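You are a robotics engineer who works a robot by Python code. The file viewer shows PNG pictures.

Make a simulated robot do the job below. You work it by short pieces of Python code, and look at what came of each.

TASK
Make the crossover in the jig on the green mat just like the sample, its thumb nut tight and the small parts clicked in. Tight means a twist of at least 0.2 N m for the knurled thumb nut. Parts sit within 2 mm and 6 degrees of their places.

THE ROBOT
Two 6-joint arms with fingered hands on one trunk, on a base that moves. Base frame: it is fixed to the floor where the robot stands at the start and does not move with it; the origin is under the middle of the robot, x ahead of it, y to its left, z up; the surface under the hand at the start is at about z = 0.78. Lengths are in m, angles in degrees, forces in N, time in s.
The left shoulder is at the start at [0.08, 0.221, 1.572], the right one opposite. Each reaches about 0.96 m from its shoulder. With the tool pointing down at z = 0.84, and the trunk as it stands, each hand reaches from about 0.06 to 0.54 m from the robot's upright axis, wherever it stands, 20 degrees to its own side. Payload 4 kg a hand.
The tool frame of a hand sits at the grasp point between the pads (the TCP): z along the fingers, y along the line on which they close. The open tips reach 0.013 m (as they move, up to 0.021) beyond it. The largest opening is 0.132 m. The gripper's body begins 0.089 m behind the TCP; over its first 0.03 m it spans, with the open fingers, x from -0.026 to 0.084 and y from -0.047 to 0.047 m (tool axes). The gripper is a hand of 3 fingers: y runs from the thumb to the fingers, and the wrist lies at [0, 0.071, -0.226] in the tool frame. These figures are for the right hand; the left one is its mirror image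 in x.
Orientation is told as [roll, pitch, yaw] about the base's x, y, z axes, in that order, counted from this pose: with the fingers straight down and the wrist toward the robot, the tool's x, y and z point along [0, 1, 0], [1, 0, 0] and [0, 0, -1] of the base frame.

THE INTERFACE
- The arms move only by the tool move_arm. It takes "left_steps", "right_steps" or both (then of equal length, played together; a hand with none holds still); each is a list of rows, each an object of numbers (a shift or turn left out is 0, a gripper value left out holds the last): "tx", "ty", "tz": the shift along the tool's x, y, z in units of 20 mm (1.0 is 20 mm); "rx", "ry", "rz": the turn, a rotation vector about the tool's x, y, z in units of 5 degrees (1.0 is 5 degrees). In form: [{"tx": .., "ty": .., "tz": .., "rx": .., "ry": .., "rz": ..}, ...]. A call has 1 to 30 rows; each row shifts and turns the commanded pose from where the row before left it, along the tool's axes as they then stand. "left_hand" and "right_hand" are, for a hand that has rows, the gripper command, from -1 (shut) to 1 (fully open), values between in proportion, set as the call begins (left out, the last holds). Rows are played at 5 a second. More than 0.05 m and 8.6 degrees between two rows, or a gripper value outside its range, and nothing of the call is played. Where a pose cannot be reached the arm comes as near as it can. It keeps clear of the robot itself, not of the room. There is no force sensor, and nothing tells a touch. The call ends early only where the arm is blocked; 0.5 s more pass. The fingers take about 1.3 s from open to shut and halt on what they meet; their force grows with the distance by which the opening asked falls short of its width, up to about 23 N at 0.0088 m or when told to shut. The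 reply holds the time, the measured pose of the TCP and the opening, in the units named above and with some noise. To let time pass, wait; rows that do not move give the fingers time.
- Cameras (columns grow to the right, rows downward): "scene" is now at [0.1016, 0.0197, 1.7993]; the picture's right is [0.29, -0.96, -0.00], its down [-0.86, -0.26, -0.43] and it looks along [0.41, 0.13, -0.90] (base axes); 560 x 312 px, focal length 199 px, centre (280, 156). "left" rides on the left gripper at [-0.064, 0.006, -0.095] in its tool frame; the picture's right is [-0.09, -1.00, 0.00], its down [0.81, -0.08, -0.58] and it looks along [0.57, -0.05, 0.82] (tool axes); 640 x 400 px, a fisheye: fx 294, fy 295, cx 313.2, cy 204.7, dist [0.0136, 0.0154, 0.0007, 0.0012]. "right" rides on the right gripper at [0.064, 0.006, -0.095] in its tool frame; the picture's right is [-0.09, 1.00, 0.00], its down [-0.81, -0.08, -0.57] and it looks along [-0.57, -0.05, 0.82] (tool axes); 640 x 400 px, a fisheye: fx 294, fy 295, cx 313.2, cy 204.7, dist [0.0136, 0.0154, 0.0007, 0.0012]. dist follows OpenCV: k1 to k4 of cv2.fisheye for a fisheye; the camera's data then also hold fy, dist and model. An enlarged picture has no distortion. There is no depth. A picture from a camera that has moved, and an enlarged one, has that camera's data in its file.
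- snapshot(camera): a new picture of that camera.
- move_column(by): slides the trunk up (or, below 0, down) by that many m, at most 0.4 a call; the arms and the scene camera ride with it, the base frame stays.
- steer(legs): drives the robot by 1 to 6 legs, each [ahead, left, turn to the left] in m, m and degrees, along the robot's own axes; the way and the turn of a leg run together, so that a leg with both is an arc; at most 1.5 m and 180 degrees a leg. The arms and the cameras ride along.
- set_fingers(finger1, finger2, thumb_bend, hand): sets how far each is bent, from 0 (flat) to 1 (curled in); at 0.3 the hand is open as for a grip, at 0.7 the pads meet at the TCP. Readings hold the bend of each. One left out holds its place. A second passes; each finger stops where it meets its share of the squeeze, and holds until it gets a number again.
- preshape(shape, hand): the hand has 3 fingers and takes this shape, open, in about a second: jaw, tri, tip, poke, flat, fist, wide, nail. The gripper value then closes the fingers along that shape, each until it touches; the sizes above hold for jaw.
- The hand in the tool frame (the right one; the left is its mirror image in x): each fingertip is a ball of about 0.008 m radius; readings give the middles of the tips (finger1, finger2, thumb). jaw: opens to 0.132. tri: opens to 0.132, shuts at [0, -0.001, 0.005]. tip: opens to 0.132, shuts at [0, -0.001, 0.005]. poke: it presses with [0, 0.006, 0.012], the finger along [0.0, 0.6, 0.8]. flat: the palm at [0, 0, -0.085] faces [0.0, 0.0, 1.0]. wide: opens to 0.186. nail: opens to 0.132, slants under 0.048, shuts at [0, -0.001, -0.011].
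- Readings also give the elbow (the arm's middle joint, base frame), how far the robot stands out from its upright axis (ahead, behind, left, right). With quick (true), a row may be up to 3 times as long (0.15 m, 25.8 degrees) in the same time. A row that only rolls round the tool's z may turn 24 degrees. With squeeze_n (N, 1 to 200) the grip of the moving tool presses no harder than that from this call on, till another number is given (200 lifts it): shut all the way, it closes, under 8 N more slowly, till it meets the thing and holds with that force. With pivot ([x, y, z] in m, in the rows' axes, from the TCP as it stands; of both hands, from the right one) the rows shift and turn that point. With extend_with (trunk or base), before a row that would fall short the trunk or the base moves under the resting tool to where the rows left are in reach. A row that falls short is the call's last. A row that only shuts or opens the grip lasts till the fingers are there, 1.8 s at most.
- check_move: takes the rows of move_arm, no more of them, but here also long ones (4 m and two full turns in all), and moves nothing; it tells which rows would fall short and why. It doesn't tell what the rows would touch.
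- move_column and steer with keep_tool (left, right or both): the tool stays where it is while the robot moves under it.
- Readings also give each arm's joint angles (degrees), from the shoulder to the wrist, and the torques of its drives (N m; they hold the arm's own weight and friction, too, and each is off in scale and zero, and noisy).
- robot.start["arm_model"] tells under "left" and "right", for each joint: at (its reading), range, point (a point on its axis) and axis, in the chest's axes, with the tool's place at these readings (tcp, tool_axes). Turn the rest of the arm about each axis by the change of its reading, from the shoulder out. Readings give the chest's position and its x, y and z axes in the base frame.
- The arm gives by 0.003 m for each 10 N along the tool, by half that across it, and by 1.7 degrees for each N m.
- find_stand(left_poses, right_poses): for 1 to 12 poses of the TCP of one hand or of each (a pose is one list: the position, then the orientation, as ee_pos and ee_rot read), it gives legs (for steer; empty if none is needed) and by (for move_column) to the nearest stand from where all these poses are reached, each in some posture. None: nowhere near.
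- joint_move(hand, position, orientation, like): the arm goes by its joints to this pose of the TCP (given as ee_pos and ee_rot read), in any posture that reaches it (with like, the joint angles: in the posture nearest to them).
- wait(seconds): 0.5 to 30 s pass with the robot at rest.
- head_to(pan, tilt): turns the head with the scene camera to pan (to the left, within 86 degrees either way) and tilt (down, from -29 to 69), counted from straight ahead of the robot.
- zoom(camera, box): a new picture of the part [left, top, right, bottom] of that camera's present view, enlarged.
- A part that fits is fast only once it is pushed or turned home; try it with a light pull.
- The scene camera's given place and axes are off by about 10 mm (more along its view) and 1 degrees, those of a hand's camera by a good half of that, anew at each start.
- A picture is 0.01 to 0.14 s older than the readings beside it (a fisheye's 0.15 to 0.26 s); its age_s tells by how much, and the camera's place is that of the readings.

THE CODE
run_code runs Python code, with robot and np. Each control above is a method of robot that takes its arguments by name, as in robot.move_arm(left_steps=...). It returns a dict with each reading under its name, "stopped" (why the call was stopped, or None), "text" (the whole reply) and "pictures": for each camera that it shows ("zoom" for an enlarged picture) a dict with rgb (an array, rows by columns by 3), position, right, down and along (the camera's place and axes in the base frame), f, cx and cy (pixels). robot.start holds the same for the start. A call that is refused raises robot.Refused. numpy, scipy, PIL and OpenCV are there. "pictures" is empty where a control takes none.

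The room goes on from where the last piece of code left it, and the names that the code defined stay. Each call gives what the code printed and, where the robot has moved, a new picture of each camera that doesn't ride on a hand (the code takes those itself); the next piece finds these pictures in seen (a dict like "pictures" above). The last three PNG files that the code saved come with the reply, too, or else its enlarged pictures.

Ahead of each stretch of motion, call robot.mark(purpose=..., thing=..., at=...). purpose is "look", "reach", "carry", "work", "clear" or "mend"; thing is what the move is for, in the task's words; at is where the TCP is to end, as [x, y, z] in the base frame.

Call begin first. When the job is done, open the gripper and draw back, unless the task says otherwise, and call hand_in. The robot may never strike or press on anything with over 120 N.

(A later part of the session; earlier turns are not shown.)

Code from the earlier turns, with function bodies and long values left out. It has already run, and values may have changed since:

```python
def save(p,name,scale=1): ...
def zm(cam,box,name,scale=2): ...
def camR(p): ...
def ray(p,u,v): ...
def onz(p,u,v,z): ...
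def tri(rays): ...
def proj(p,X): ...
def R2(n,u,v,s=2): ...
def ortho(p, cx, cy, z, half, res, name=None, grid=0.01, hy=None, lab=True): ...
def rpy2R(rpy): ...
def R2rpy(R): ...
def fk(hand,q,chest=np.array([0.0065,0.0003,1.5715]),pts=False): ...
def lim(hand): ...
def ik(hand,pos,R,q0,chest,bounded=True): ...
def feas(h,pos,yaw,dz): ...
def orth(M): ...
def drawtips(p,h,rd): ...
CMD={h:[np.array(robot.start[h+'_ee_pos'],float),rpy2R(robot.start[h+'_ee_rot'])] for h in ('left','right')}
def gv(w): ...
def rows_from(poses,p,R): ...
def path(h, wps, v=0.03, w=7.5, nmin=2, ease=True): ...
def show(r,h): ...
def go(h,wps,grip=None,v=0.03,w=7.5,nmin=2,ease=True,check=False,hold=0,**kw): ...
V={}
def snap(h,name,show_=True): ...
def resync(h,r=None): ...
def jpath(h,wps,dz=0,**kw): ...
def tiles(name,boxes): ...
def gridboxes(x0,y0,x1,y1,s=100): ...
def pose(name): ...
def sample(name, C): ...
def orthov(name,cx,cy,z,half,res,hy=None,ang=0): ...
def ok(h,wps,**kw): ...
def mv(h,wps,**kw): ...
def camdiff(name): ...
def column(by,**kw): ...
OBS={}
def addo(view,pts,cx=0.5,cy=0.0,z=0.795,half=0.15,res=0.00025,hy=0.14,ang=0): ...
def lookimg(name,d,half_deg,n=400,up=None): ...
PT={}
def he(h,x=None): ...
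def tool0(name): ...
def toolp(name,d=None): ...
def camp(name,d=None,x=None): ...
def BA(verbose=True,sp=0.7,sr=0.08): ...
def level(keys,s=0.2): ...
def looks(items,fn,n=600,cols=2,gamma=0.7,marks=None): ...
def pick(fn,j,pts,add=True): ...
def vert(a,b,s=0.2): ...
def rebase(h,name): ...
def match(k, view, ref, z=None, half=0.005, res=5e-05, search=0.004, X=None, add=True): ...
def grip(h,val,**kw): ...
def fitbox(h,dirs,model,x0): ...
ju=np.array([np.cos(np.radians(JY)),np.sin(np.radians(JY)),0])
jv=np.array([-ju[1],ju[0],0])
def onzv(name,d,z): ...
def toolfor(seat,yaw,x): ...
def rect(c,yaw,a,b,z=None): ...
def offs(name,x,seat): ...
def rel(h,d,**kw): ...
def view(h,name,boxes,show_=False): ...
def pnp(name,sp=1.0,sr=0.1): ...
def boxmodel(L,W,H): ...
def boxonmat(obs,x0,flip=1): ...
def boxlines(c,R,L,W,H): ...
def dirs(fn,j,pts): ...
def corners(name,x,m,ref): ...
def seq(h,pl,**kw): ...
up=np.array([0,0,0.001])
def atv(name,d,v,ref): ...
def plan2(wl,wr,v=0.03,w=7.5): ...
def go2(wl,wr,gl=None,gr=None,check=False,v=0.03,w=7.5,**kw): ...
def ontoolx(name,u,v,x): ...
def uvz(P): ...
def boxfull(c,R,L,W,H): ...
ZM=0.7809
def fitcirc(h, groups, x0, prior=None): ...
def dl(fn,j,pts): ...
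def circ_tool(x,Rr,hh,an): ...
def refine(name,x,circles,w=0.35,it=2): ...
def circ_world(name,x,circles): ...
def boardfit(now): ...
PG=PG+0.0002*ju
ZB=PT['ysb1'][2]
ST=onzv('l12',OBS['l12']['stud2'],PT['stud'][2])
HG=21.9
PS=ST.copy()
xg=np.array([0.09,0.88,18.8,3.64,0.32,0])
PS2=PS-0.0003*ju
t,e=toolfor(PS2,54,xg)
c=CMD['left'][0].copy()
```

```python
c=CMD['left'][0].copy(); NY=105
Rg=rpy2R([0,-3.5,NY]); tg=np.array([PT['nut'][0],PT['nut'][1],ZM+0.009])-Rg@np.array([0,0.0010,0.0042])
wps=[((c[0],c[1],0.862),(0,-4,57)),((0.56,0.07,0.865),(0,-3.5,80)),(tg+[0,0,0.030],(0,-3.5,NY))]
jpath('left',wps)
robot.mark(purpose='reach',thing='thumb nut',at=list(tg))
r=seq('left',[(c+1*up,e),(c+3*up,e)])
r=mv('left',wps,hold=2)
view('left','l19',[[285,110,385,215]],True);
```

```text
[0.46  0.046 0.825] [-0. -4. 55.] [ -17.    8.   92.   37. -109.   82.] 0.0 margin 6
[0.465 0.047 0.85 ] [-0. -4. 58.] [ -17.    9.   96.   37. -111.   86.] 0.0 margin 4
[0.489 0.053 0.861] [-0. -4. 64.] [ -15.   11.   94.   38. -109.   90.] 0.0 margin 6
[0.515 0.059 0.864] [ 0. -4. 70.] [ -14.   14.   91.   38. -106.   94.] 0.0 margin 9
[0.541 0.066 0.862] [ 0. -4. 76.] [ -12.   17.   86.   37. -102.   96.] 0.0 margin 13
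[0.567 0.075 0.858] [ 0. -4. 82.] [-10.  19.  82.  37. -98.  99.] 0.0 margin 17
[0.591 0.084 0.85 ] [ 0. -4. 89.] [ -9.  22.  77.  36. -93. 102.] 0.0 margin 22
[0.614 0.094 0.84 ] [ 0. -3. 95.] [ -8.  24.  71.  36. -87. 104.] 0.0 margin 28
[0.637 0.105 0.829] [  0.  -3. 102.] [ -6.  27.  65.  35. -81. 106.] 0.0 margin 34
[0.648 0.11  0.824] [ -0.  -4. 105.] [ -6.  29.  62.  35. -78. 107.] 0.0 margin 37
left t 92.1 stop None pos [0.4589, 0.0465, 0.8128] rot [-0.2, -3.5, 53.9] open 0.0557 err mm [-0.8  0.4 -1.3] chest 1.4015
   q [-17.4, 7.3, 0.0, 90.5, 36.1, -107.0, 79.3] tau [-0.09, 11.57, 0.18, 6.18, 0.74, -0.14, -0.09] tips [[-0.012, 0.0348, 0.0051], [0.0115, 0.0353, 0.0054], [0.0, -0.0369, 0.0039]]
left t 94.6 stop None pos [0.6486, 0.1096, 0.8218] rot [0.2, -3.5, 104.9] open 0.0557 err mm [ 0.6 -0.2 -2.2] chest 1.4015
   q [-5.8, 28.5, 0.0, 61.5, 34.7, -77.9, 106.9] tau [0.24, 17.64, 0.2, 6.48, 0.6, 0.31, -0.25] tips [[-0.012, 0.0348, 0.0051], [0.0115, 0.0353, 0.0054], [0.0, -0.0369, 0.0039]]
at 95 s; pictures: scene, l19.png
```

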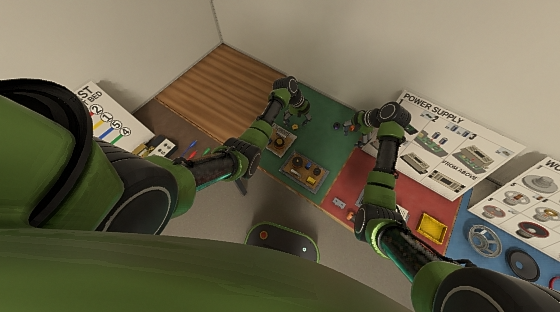

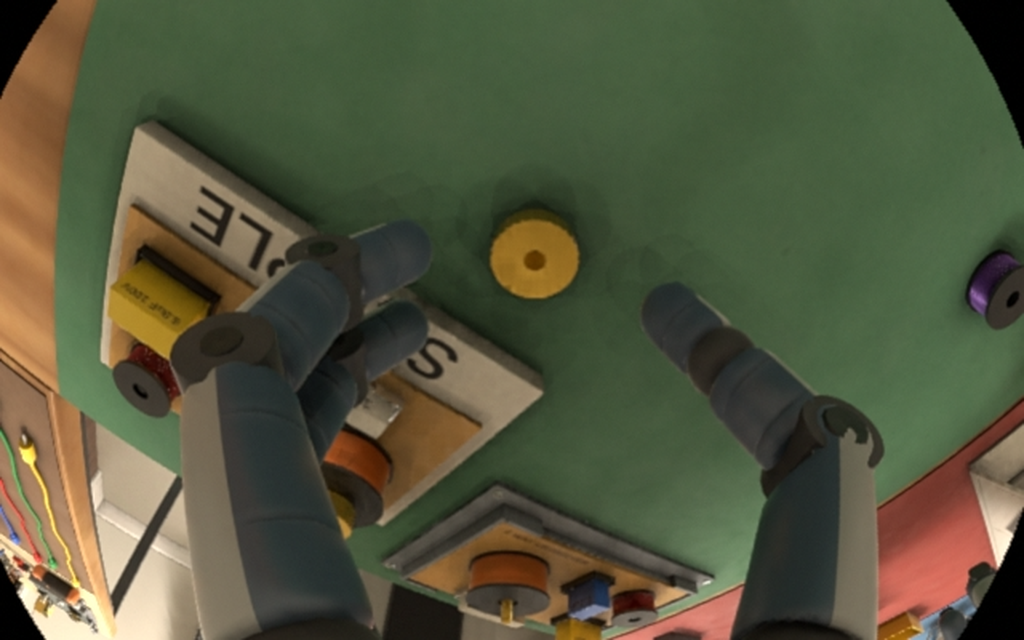

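```python
tiles('l19',[[285,282,340,337],[410,335,465,390],[290,345,345,400]])
looks([('l19',PT['nut'],0.02),('l19',PT['scrA'],0.014),('l19',PT['scrB'],0.014),('l19',ST-[0,0,0.005],0.02)],'a',n=350,cols=4,marks=[PT[k] for k in ('scrA','scrB','nut')]+[ST])
for k,ref,hf in (('nut','l12',0.006),('scrA','l12',0.0035)): match(k,'l19',ref,half=hf)
```

```text
l19 nut score 0.59 shift mm 0.85 0.75
l19 scrA score 0.64 shift mm 0.55 2.1
at 95 s; pictures: a.png
```

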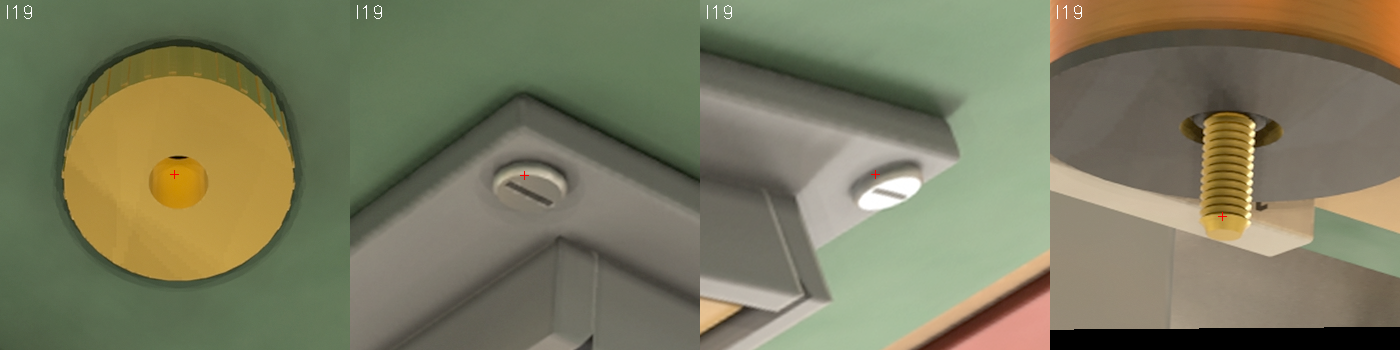

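```python
pick('a',0,dict(nut=(179,182))); pick('a',1,dict(scrA=(530,193))); pick('a',2,dict(scrB=(892,193)))
pnp('l19'); rebase('left','l19'); print(PT['nut'],ZM)
tg=np.array([PT['nut'][0],PT['nut'][1],PT['nut'][2]-0.0037])-Rg@np.array([0,0.0010,0.0042])
r=mv('left',[(tg,(0,-3.5,NY))],grip=gv(0.036),v=0.012,hold=2)
view('left','l20',[[280,135,390,250],[285,320,340,375]])
looks([('l20',PT['nut'],0.034),('l20',PT['scrA'],0.014)],'a',n=650,cols=2,marks=[PT[k] for k in ('scrA','nut')])
```

```text
l19 pnp [ 0.38  1.24 -0.84  0.01  0.   -0.04] rms 0.17 tcp [0.6478 0.1097 0.8206] vs cmd mm [-0.21 -0.12 -3.43]
rebase by mm [-0.2 -0.1 -3.4] rpy [  0.29  -3.58 104.76]
[0.6476 0.111  0.7938] 0.7809
left t 96.3 stop None pos [0.6486, 0.1082, 0.7966] rot [-0.3, -3.6, 105.3] open 0.0352 err mm [ 0.6 -1.6  2.4] chest 1.4016
   q [-5.9, 29.0, 0.0, 56.5, 35.2, -73.5, 104.3] tau [0.38, 16.06, 0.42, 5.4, 0.6, 0.15, -0.19] tips [[-0.0115, 0.0266, 0.0052], [0.0125, 0.0268, 0.0053], [0.0007, -0.026, 0.0041]]
at 96 s; pictures: scene, a.png
```

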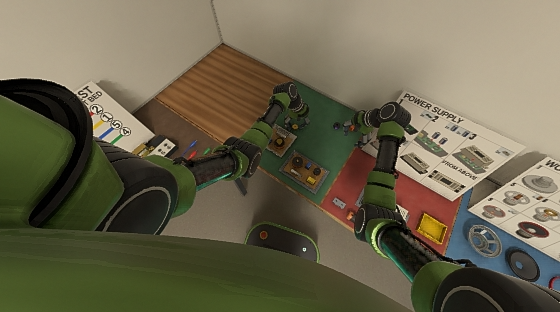

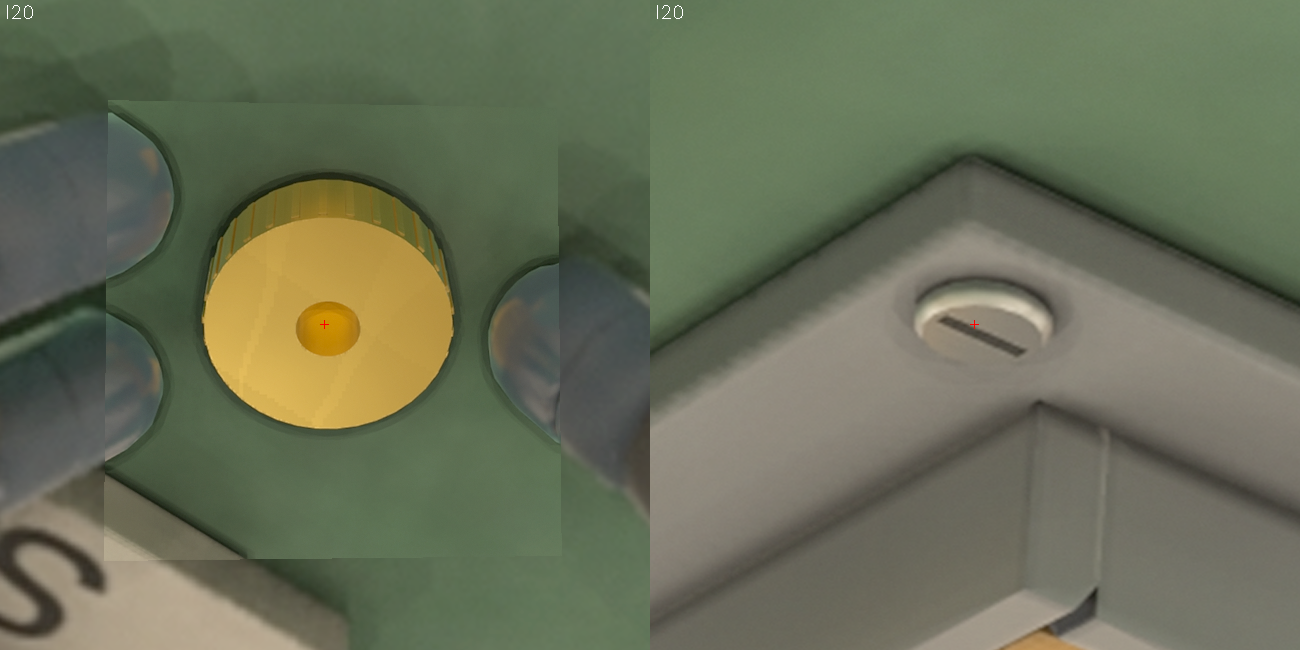

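```python
pick('a',0,dict(nut=(328,329))); pick('a',1,dict(scrA=(982,337)))
pnp('l20'); t,R=toolp('l20'); cc=R.T@(PT['nut']-t)*1000; print(cc)
HN=12.7; RN=12.97
xn=fitcirc('left',[(RN,HN,dl('a',0,[(328,218),(203,325),(454,327),(328,429),(240,248),(416,249),(240,396),(416,397)])),(3.36,HN,dl('a',0,[(296,328),(360,329),(328,302),(328,356)]))],[0,2,15,3.5,0])
CN=[(RN,HN,0,360),(3.36,HN,0,360)]
xn=refine('l20',xn,CN,w=0.3)
print('top centre',circ_tool(xn,0,HN,np.array([0.]))*1000)
```

```text
l20 pnp [ 0.78  0.06 -1.56  0.   -0.01 -0.  ] rms 0.04 tcp [0.6481 0.1095 0.7956] vs cmd mm [ 0.08 -0.25  1.39]
[0.0204 1.4035 1.9048]
circ [-0.46  0.5  14.05  4.4  -0.91] med 0.028 12
circ [ 0.1   0.6  14.59  3.56  0.19] med 0.018 238
circ [ 0.11  0.59 14.6   3.62  0.21] med 0.02 238
top centre [[0.0662 1.3869 1.9247]]
at 96 s; pictures: none, as the robot has not moved
```

```python
r=rel('left',[0,0,-0.0015],nmin=1,ease=False,hold=1)
r=grip('left',-1.0)
view('left','l21',[[285,140,385,245]])
looks([('l21',PT['nut'],0.022)],'a',n=900,cols=1,marks=[PT[k] for k in ('scrA','nut')])
```

```text
left t 96.8 stop None pos [0.6487, 0.1082, 0.7966] rot [-0.3, -3.2, 105.3] open 0.0348 err mm [ 0.7 -1.6  3.9] chest 1.4016
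   q [-5.8, 29.0, 0.0, 56.3, 35.4, -73.4, 104.2] tau [0.11, 16.41, 0.28, 4.04, 0.66, 0.56, -0.29] tips [[-0.0115, 0.0266, 0.0052], [0.0125, 0.0268, 0.0053], [0.0007, -0.026, 0.0041]]
left t 98.6 stop None pos [0.6497, 0.1094, 0.7943] rot [-0.4, -3.4, 105.3] open 0.0177 err mm [ 1.7 -0.4  1.6] chest 1.4015
   q [-5.9, 29.1, 0.0, 56.0, 35.3, -73.1, 104.2] tau [0.53, 15.92, 0.08, 4.56, 0.09, 0.01, -0.07] tips [[-0.0118, 0.0134, 0.0045], [0.0119, 0.0148, 0.0052], [-0.0002, -0.018, 0.004]]
at 99 s; pictures: scene, a.png
```

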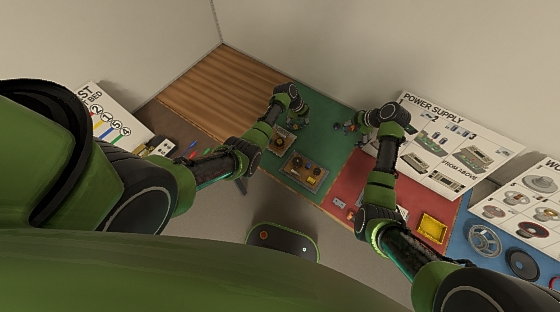

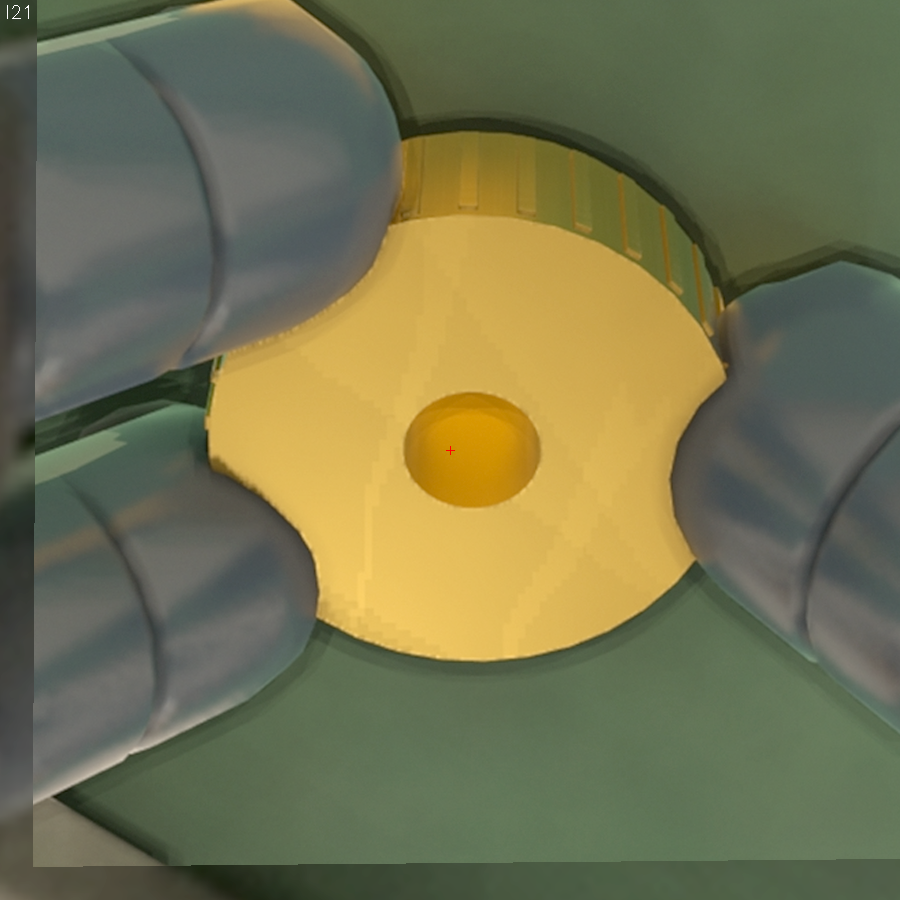

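```python
xn=fitcirc('left',[(RN,HN,dl('a',0,[(470,215),(560,227),(640,265),(700,330),(470,661),(380,646),(560,650),(640,614),(208,430)])),(3.36,HN,dl('a',0,[(404,449),(541,451),(472,392),(472,508)]))],xn)
CN=[(RN,HN,170,240),(RN,HN,-55,22),(RN,HN,86,96),(3.36,HN,0,360)]
xn=refine('l21',xn,CN,w=0.3)
robot.mark(purpose='carry',thing='thumb nut',at=[ST[0],ST[1],ST[2]+0.014])
CMD['left'][0][2]+=0.0025
r=column(0.153)
t,e=toolfor(ST,142,xn); print(t,e)
wps=[((0.53,0.07,0.91),(e[0]/2,-3.5,128)),(t+[0,0,0.009],e)]
jpath('left',wps)
```

```text
circ [ 0.82 -0.31 13.17  5.41  0.1 ] med 0.018 13
circ [ 0.81 -0.22 13.22  5.01 -0.07] med 0.016 174
circ [ 0.8  -0.21 13.21  4.98 -0.09] med 0.021 174
left t 101.1 stop None pos [0.6493, 0.1086, 0.9467] rot [-0.1, -3.6, 105.3] open 0.0171 err mm [ 1.3 -1.2 -1.5] chest 1.5524
   q [-5.9, 29.0, 0.0, 56.4, 35.1, -73.5, 104.4] tau [0.24, 17.62, 0.05, 6.1, 0.63, 0.07, -0.11] tips [[-0.0118, 0.0134, 0.0045], [0.0119, 0.0148, 0.0052], [-0.0002, -0.018, 0.004]]
right t 101.1 stop None pos [0.6119, -0.1511, 1.0313] rot [-0.3, 0.0, -119.8] open 0.0487 err mm [ 1.9 -1.1 -1.7] chest 1.5524
   q [-0.8, 18.2, 0.0, 86.5, 34.1, -83.0, 123.1] tau [0.02, 13.57, -0.48, 10.12, 0.46, 0.02, -0.06] tips [[0.0114, 0.032, 0.0053], [-0.0113, 0.0321, 0.0056], [0.0002, -0.0345, 0.0041]]
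[0.0062, -0.0005, 1.5524] [[1.0, 0.0, -0.0034], [0.0, 1.0, 0.0001], [0.0034, -0.0001, 1.0]] [-0.0013, 0.0035, -0.2]
[0.4625 0.0477 0.8403] [  0.0902  -4.9812 141.9961]
[0.635 0.106 0.944] [  0.  -3. 107.] [ -6.  26.  60.  35. -74. 108.] 0.0 margin 41
[0.61  0.097 0.936] [  0.  -4. 112.] [ -8.  21.  67.  33. -71. 114.] 0.0 margin 44
[0.585 0.089 0.928] [  0.  -4. 117.] [-10.  17.  73.  31. -68. 121.] 0.0 margin 47
[0.56  0.08  0.918] [  0.  -4. 122.] [-12.  12.  77.  28. -65. 127.] 0.0 margin 45
[0.536 0.072 0.907] [  0.  -4. 127.] [-14.   8.  80.  25. -62. 134.] 0.0 margin 38
[0.514 0.065 0.893] [  0.  -4. 131.] [-16.   5.  82.  22. -58. 141.] 0.0 margin 31
[0.493 0.058 0.876] [  0.  -4. 136.] [-19.   3.  82.  18. -53. 147.] 0.0 margin 25
[0.472 0.051 0.858] [  0.  -5. 140.] [-21.   1.  81.  14. -49. 155.] 0.0 margin 17
[0.462 0.048 0.849] [  0.  -5. 142.] [-23.  -0.  81.  12. -47. 159.] 0.0 margin 13
at 101 s; pictures: scene
```

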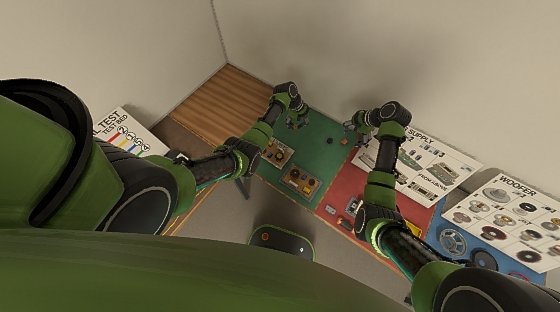

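```python
r=mv('left',wps,hold=3)
view('left','l22',[[285,140,385,245]],True); view('right','r41',[],True)
xn=refine('l22',xn,CN,w=0.5,it=3)
```

```text
left t 103.7 stop None pos [0.4642, 0.048, 0.8475] rot [0.0, -4.6, 142.1] open 0.0172 err mm [ 1.7  0.3 -1.8] chest 1.5518
   q [-22.5, 0.1, 0.0, 79.6, 12.3, -45.9, 158.7] tau [0.76, 9.29, 0.15, 6.33, 0.41, 0.45, -0.19] tips [[-0.0128, 0.0127, 0.0054], [0.0127, 0.0141, 0.0047], [-0.0002, -0.018, 0.004]]
circ [ 0.47 -0.18 13.18  4.31 -0.66] med 0.018 172
circ [ 0.38 -0.11 13.08  4.08 -0.75] med 0.006 169
circ [ 0.28 -0.08 12.96  4.   -0.84] med 0.004 168
at 104 s; pictures: scene, l22.png, r41.png
```

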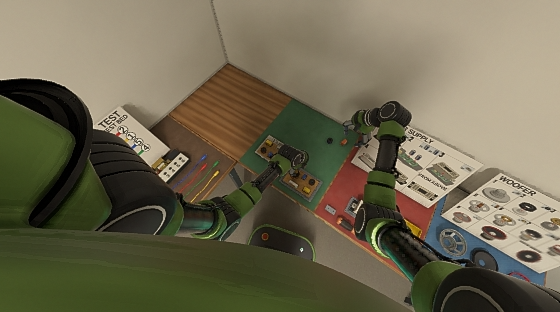

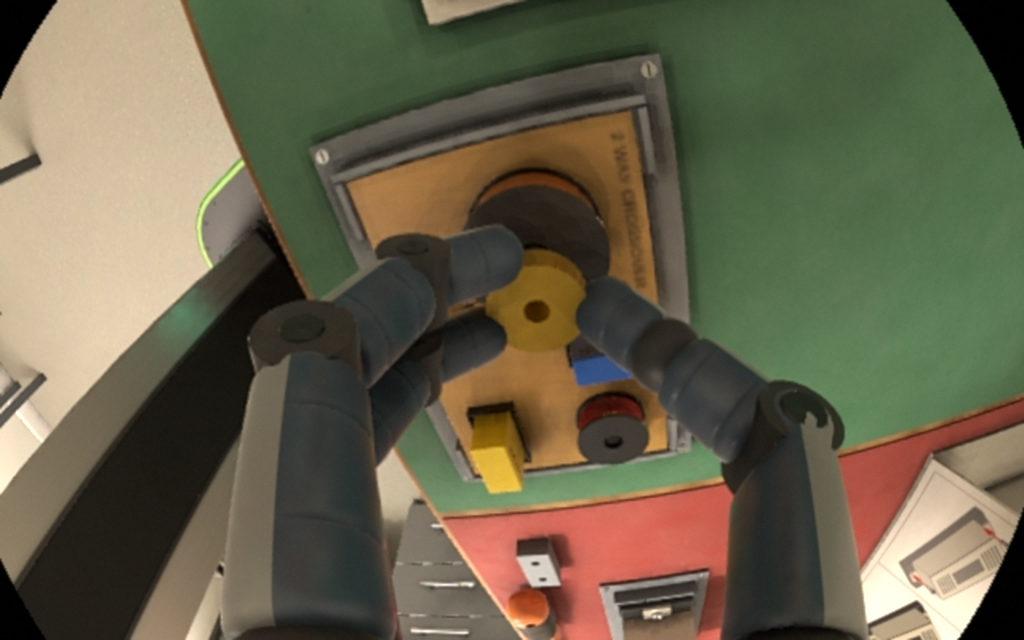

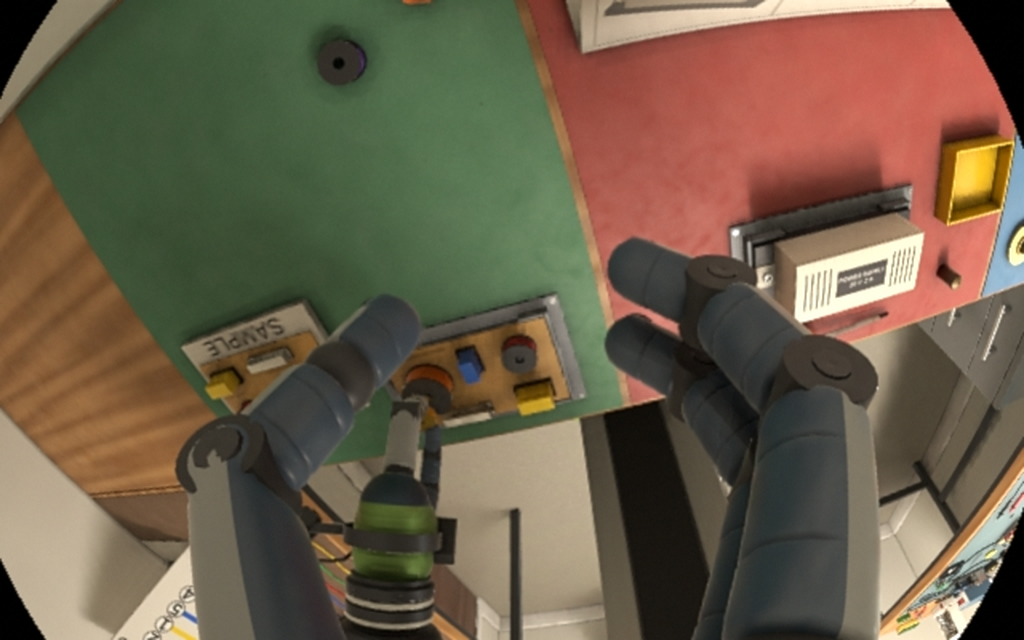

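```python
tiles('l22',[[175,70,230,125],[378,15,433,70],[285,98,390,185],[355,245,415,300],[265,275,320,330],[400,250,455,305]])
tiles('r41',[[240,220,295,275],[318,162,373,217],[335,218,390,273],[275,200,335,255]])
looks([('l22',PT['scrA'],0.014),('l22',PT['scrD'],0.014),('l22',PT['scrB'],0.014),('l22',PT['scrC'],0.014),('r41',PT['scrB'],0.014),('r41',PT['scrC'],0.014),('r41',PG+[0,0,0.014],0.022),('l22',PG+[0,0,0.014],0.022)],'a',n=350,cols=4,marks=[PT[k] for k in ('scrA','scrB','scrC','scrD')])
looks([('l22',PS+[0,0,0.022],0.032),('r41',ST,0.032)],'b',n=700,cols=2,marks=[np.array([PS,ST])])
```

```text
at 104 s; pictures: a.png, b.png
```

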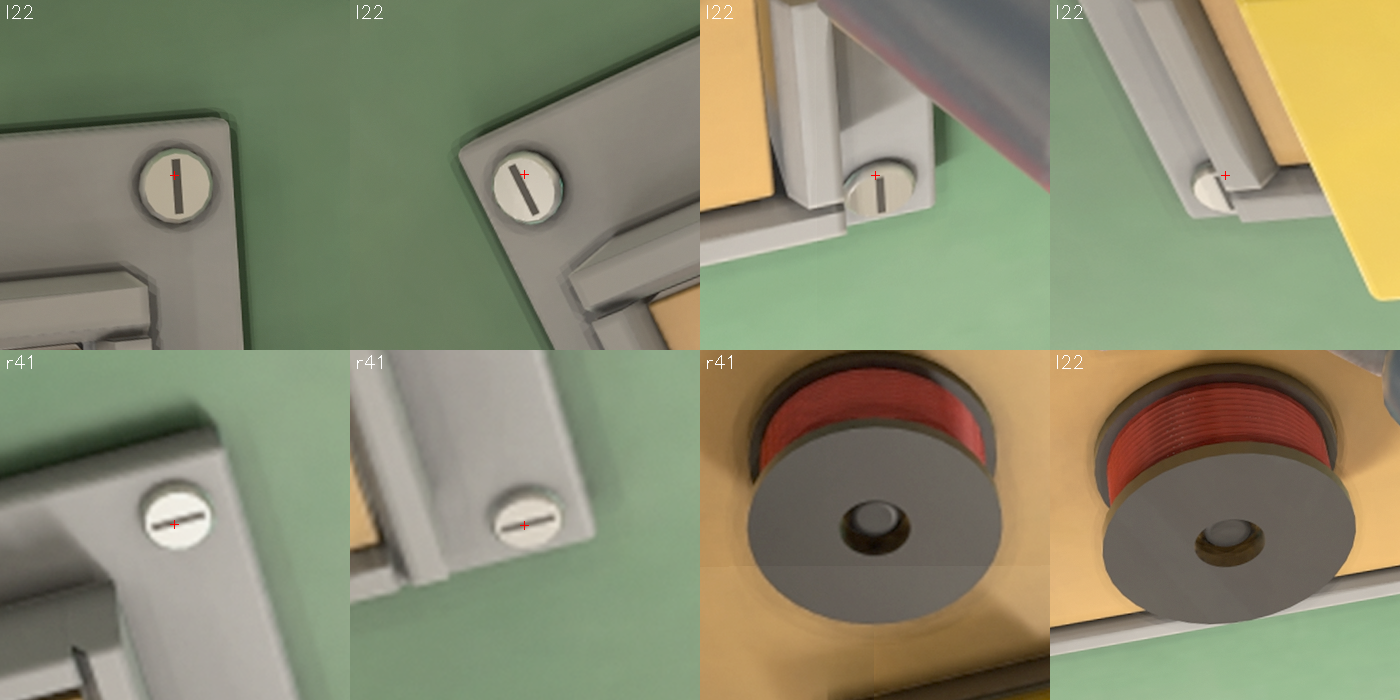

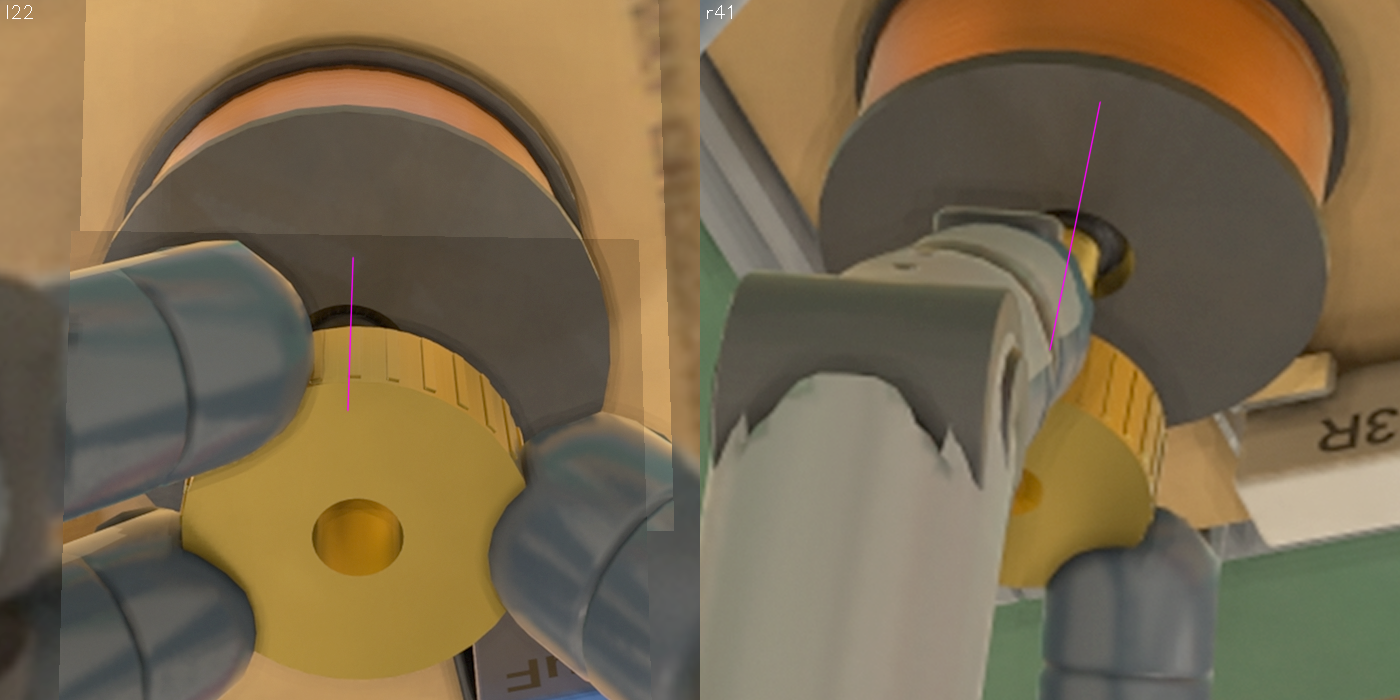

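```python
pick('a',0,dict(scrA=(177,186))); pick('a',1,dict(scrD=(524,190))); pick('a',2,dict(scrB=(881,195)))
pick('a',4,dict(scrB=(178,521),)); pick('a',5,dict(scrC=(528,523)))
pick('a',6,dict(npeg=(874,517))); pick('a',7,dict(npeg=(1227,532)))
looks([('l19',ST,0.008),('r40',ST,0.008),('l18',ST,0.008),('l18',PT['scrD'],0.012)],'c',n=350,cols=4,marks=[ST,PT['scrD']])
pnp('l22'); pnp('r41')
print(uvz(onzv('l22',OBS['l22']['npeg'],PT['peg'][2])),uvz(onzv('r41',OBS['r41']['npeg'],PT['peg'][2])),uvz(PT['peg']),uvz(PT['stud']),uvz(ST))
xg2=fitcirc('left',[(23.95,HG,dl('b',0,[(345,111),(250,127),(170,172),(440,128),(520,175),(590,260),(611,340),(604,400),(113,250)])),(5.95,HG,dl('b',0,[(352,303),(315,313),(390,315)])),(23.95,0,dl('b',0,[(350,44),(250,65),(450,65),(530,125)]))],[0,0,55,4.6,0])
offs('l22',xg2,PS); offs('l22',xn,ST);
```

```text
l22 pnp [ 0.31  1.64 -0.44  0.04 -0.   -0.05] rms 0.22 tcp [0.4636 0.0482 0.8468] vs cmd mm [ 1.18  0.45 -2.57]
r41 pnp [-0.37  0.16  0.58  0.    0.01  0.  ] rms 0.07 tcp [ 0.6102 -0.1501  1.0304] vs cmd mm [ 0.18 -0.05 -2.61]
[440.19  86.03  13.1 ] [440.34  86.49  13.1 ] [440.4   86.29  13.1 ] [426.83 181.57  33.77] [426.82 181.15  33.77]
circ [ 2.69 -2.59 54.85  4.37  0.27] med 0.103 16
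offset u,v,z mm [-0.5  -0.59 -1.51] rpy [  0.21  -0.27 142.11]
offset u,v,z mm [1.16 1.31 6.67] rpy [ -0.9   -0.64 142.07]
at 104 s; pictures: c.png
```

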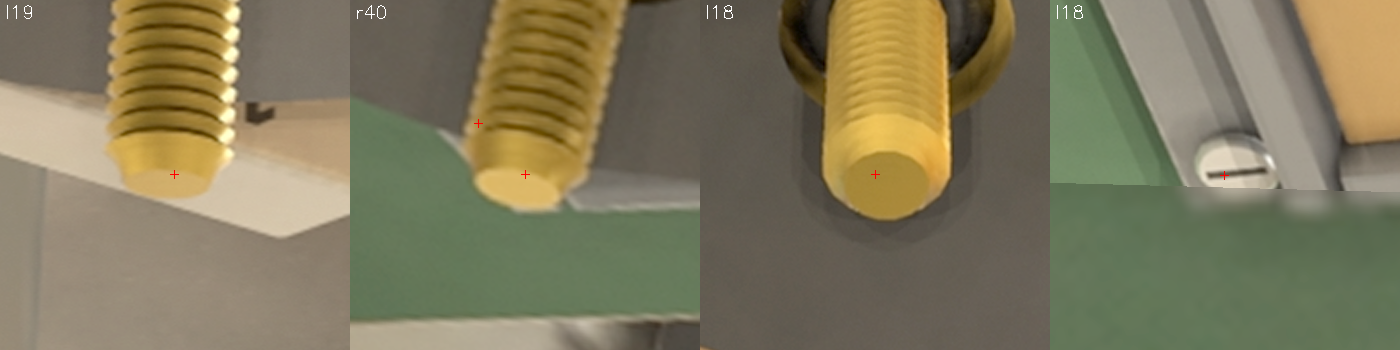

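```python
a=pick('c',0,dict(s=(167,181)),add=False)['s']; b=pick('c',1,dict(s=(517,189)),add=False)['s']
X,er=tri([a,b]); print(uvz(X),er)
for o,d in (a,b): print(uvz(o+d*(ST[2]-o[2])/d[2]))
looks([('r41',ST,0.032)],'b',n=700,cols=1,marks=[np.array([PS,ST])]+circ_world('l22',xn,[(RN,HN,0,360),(3.36,HN,0,360),(RN,3,0,360)]))
```

```text
[426.66 181.53  34.25] [np.float64(0.0001340572486077264), np.float64(0.00013405724860754778)]
[425.9  180.9   33.77]
[425.51 182.21  33.77]
at 104 s; pictures: b.png
```

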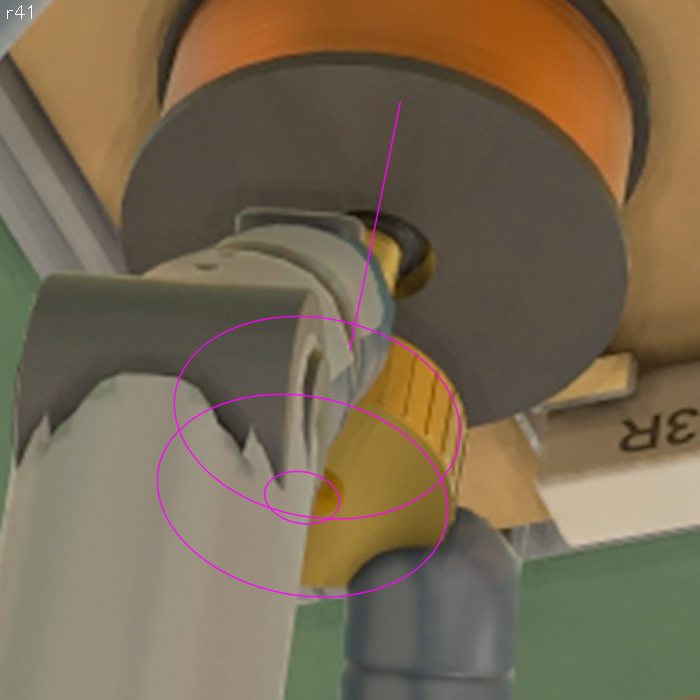

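```python
ST=426.65e-3*ju+181.4e-3*jv+[0,0,ZB+0.034]; PS=ST.copy(); PS[2]=ZB
t,R=toolp('l22'); xn2=xn.copy(); xn2[:3]+=R.T@(-0.45*jv+np.array([0,0,-0.7])); print(xn2)
rebase('left','l22'); t,e=toolfor(ST,142,xn2); print(t,e)
r=seq('left',[(t+z*up,e) for z in (4,2,0,-2,-3.5,-3.5,-3.5)])
view('left','l23',[[285,140,385,245],[170,72,230,130],[380,15,440,75],[285,100,390,185]]); view('right','r42',[[240,220,295,275]]); V['r42']['cal']=V['r41']['cal']
xn3=refine('l23',xn,CN,w=0.5,it=3)
looks([('l23',ST,0.03),('r42',ST,0.032),('l23',PT['scrA'],0.014),('l23',PT['scrD'],0.014)],'a',n=600,marks=[np.array([PS,ST]),PT['scrA'],PT['scrD']])
```

```text
[ 0.7024 -0.291  13.6485  4.0023 -0.8418  0.    ]
rebase by mm [ 1.2  0.5 -2.6] rpy [ -0.06  -4.64 142.1 ]
[0.4622 0.0482 0.841 ] [  0.8432  -4.0022 141.9705]
left t 105.3 stop None pos [0.4618, 0.0475, 0.8362] rot [1.0, -4.2, 142.0] open 0.0172 err mm [-0.4 -0.7 -1.3] chest 1.5518
   q [-21.9, 0.2, 0.0, 77.8, 14.5, -44.2, 156.9] tau [-0.39, 9.85, 0.64, 6.5, 0.33, 0.39, -0.1] tips [[-0.0128, 0.0127, 0.0054], [0.0127, 0.0141, 0.0047], [-0.0002, -0.018, 0.004]]
circ [ 0.67 -0.24 13.45  4.37 -0.59] med 0.021 171
circ [ 0.67 -0.25 13.45  4.39 -0.61] med 0.005 171
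circ [ 0.68 -0.25 13.47  4.4  -0.6 ] med 0.003 170
at 105 s; pictures: scene, a.png
```

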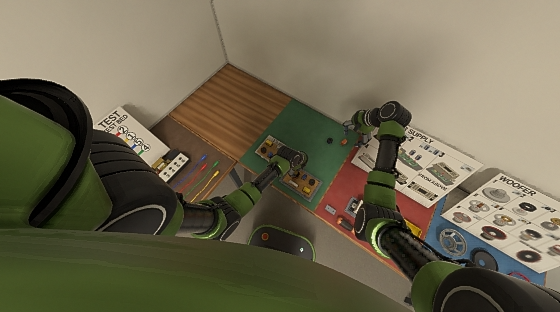

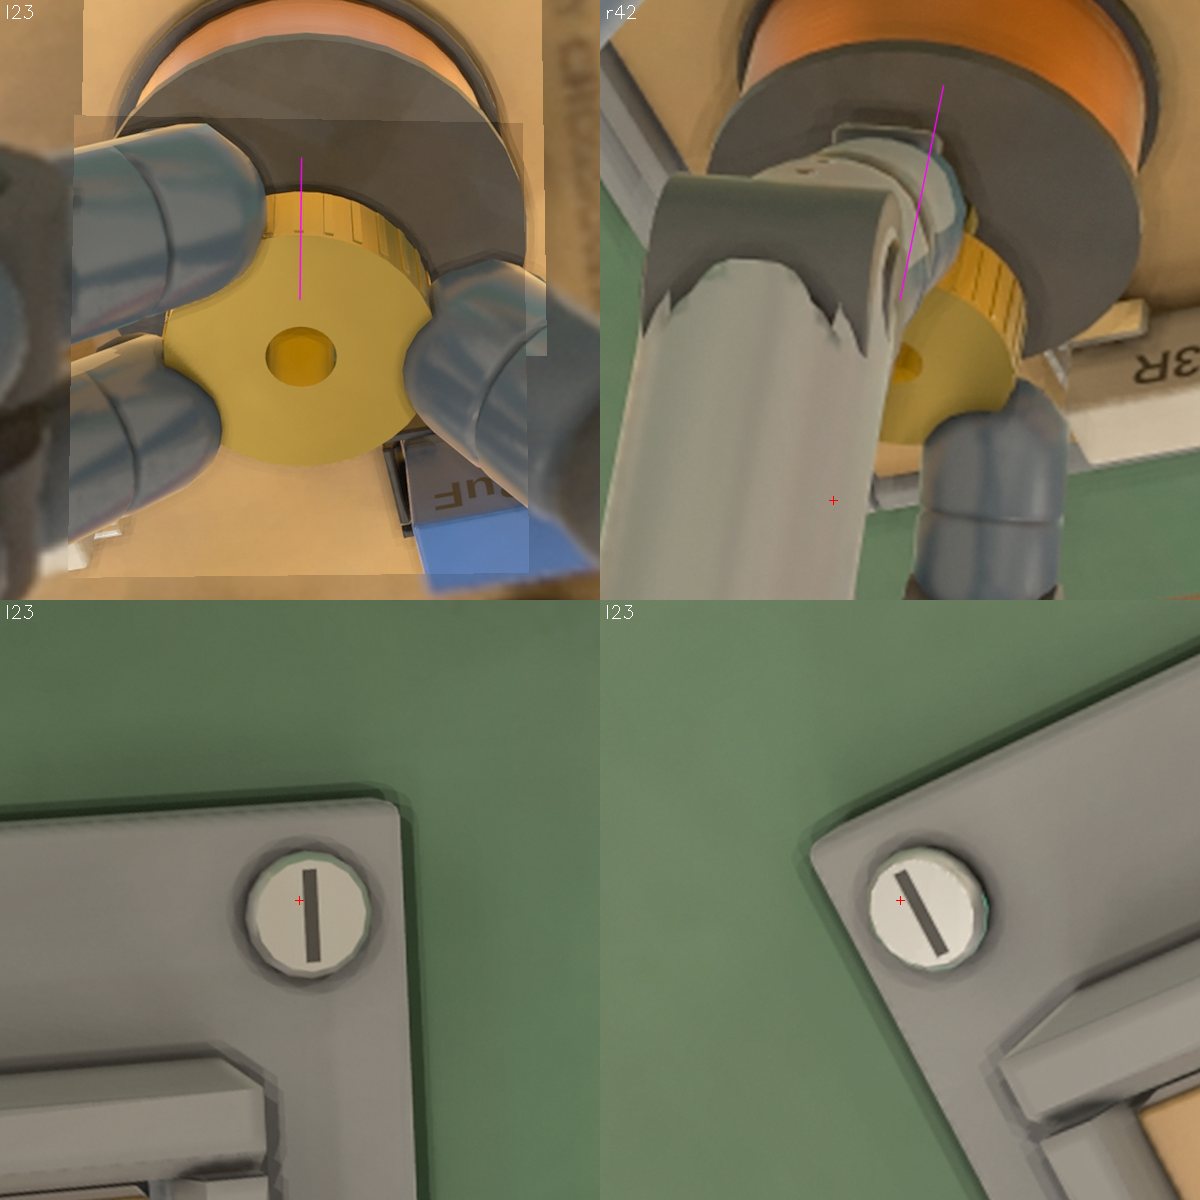

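```python
pick('a',2,dict(scrA=(311,916))); pick('a',3,dict(scrD=(921,912)))
pnp('l23'); xn=xn3; d,e_=offs('l23',xn,ST)
c=CMD['left'][0].copy()
r=seq('left',[(c+z*up-0.5*d*[1,1,0],e) for z in (-1.5,-3,-4.5,-4.5,-4.5)])
view('left','l24',[[285,140,385,245],[165,72,230,135],[380,15,445,80],[285,100,390,185]]); view('right','r43',[[240,220,295,275]]); V['r43']['cal']=V['r41']['cal']
xn3=refine('l24',xn,CN,w=0.5,it=3)
looks([('l24',ST,0.03),('r43',ST,0.032),('l24',PT['scrA'],0.014),('l24',PT['scrD'],0.014)],'a',n=600,marks=[np.array([PS,ST]),PT['scrA'],PT['scrD']])
```

```text
l23 pnp [-0.18  2.18 -0.23  0.   -0.   -0.03] rms 0.14 tcp [0.4617 0.0483 0.8374] vs cmd mm [-0.55  0.04 -0.15]
offset u,v,z mm [-0.6  -0.11 -3.46] rpy [  0.35   0.24 142.08]
left t 106.5 stop None pos [0.4622, 0.0473, 0.8338] rot [1.0, -4.2, 142.0] open 0.0172 err mm [-0.3 -0.9  0.8] chest 1.5518
   q [-22.0, 0.5, 0.0, 76.7, 14.6, -43.4, 156.7] tau [-0.32, 9.48, 0.32, 5.85, 0.59, 0.2, 0.0] tips [[-0.0128, 0.0127, 0.0054], [0.0127, 0.0141, 0.0047], [-0.0002, -0.018, 0.004]]
circ [ 0.58 -0.28 13.43  4.38 -1.02] med 0.016 170
circ [ 0.58 -0.32 13.41  4.57 -0.96] med 0.008 170
circ [ 0.66 -0.31 13.49  4.47 -0.83] med 0.005 170
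at 106 s; pictures: scene, a.png
```

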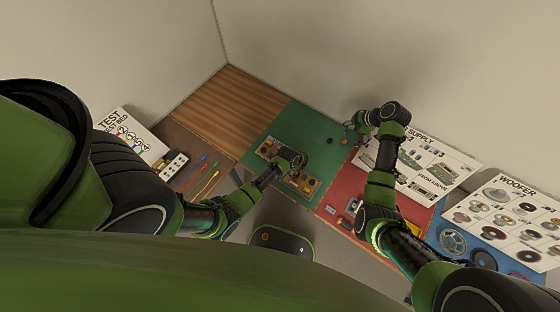

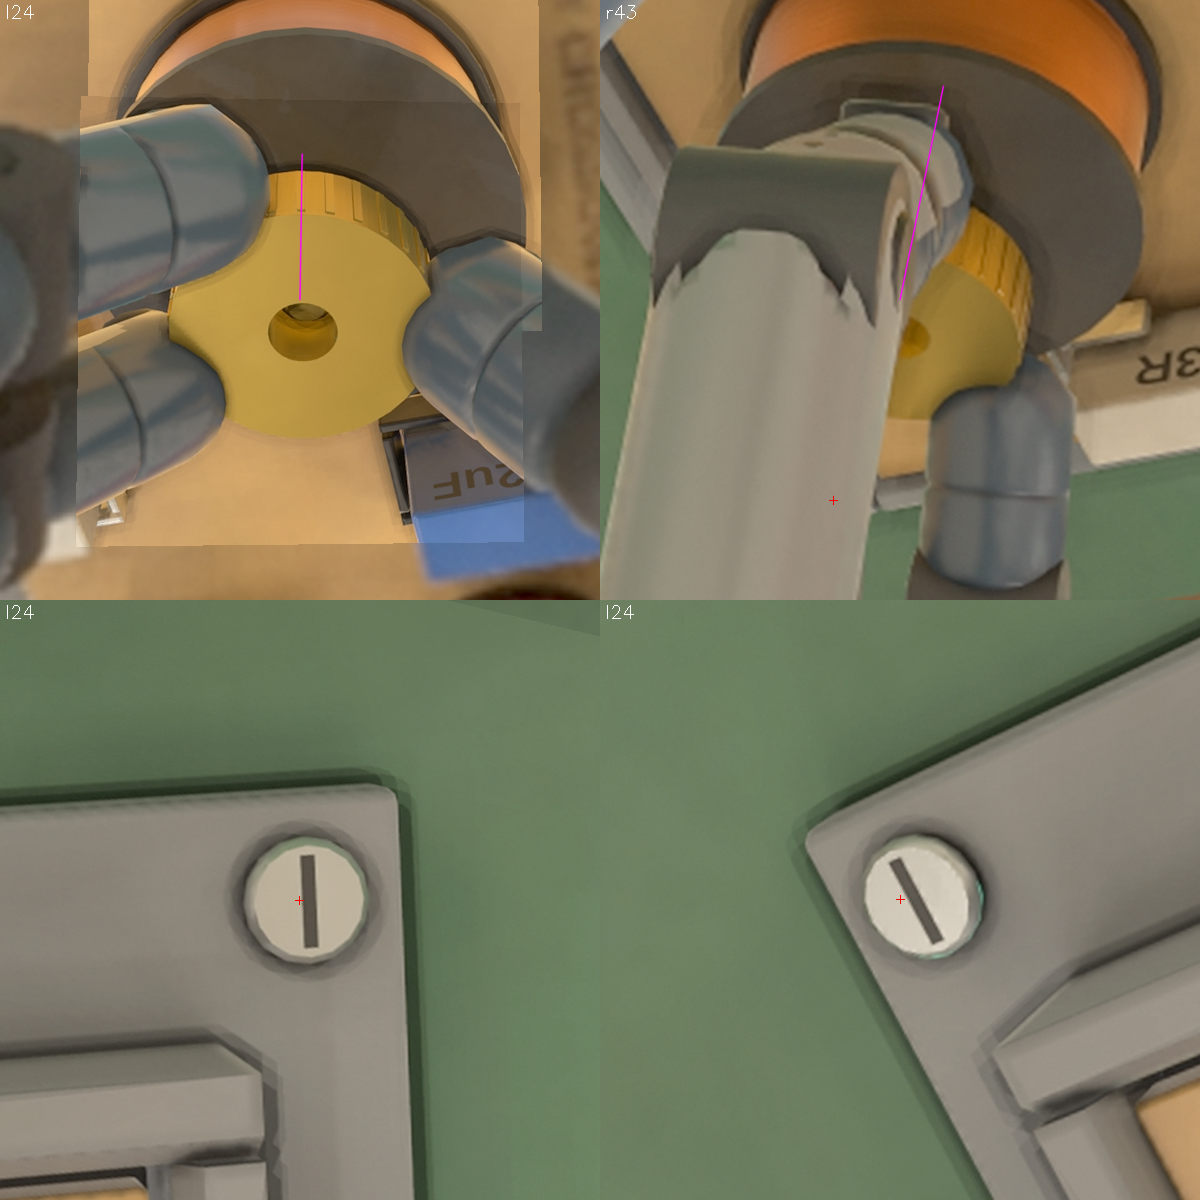

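```python
pick('a',2,dict(scrA=(309,901))); pick('a',3,dict(scrD=(916,901)))
pnp('l24'); xn=xn3; d,e_=offs('l24',xn,ST)
c=CMD['left'][0].copy()
r=seq('left',[(c+z*up,e) for z in (-1.5,-2.8,-2.8,-2.8)])
view('left','l25',[[285,140,385,245],[165,72,230,135],[380,15,445,80]]); view('right','r44',[[240,220,295,275]]); V['r44']['cal']=V['r41']['cal']
xn3=refine('l25',xn,CN,w=0.5,it=3)
looks([('l25',ST,0.03),('r44',ST,0.032),('l25',PT['scrA'],0.014),('l25',PT['scrD'],0.014)],'a',n=600,marks=[np.array([PS,ST]),PT['scrA'],PT['scrD']])
```

```text
l24 pnp [-0.28  0.79  0.64  0.   -0.01 -0.06] rms 0.27 tcp [0.4618 0.0479 0.8336] vs cmd mm [-0.74 -0.25  0.62]
offset u,v,z mm [-0.35 -0.37 -7.21] rpy [  0.12   0.25 142.04]
left t 107.5 stop None pos [0.4622, 0.0473, 0.8313] rot [0.9, -4.1, 141.9] open 0.0177 err mm [-0.3 -0.9  1.1] chest 1.5523
   q [-21.9, 0.6, 0.0, 76.4, 14.8, -43.1, 156.6] tau [-0.64, 8.39, 0.45, 4.41, 0.78, 0.48, -0.04] tips [[-0.0122, 0.0138, 0.0036], [0.0127, 0.0141, 0.0047], [-0.0002, -0.018, 0.004]]
circ [ 0.46 -0.28 12.73  4.04 -1.4 ] med 0.023 164
circ [ 0.55 -0.32 12.75  4.11 -1.24] med 0.019 169
circ [ 0.54 -0.32 12.75  4.11 -1.24] med 0.0 169
at 108 s; pictures: scene, a.png
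```

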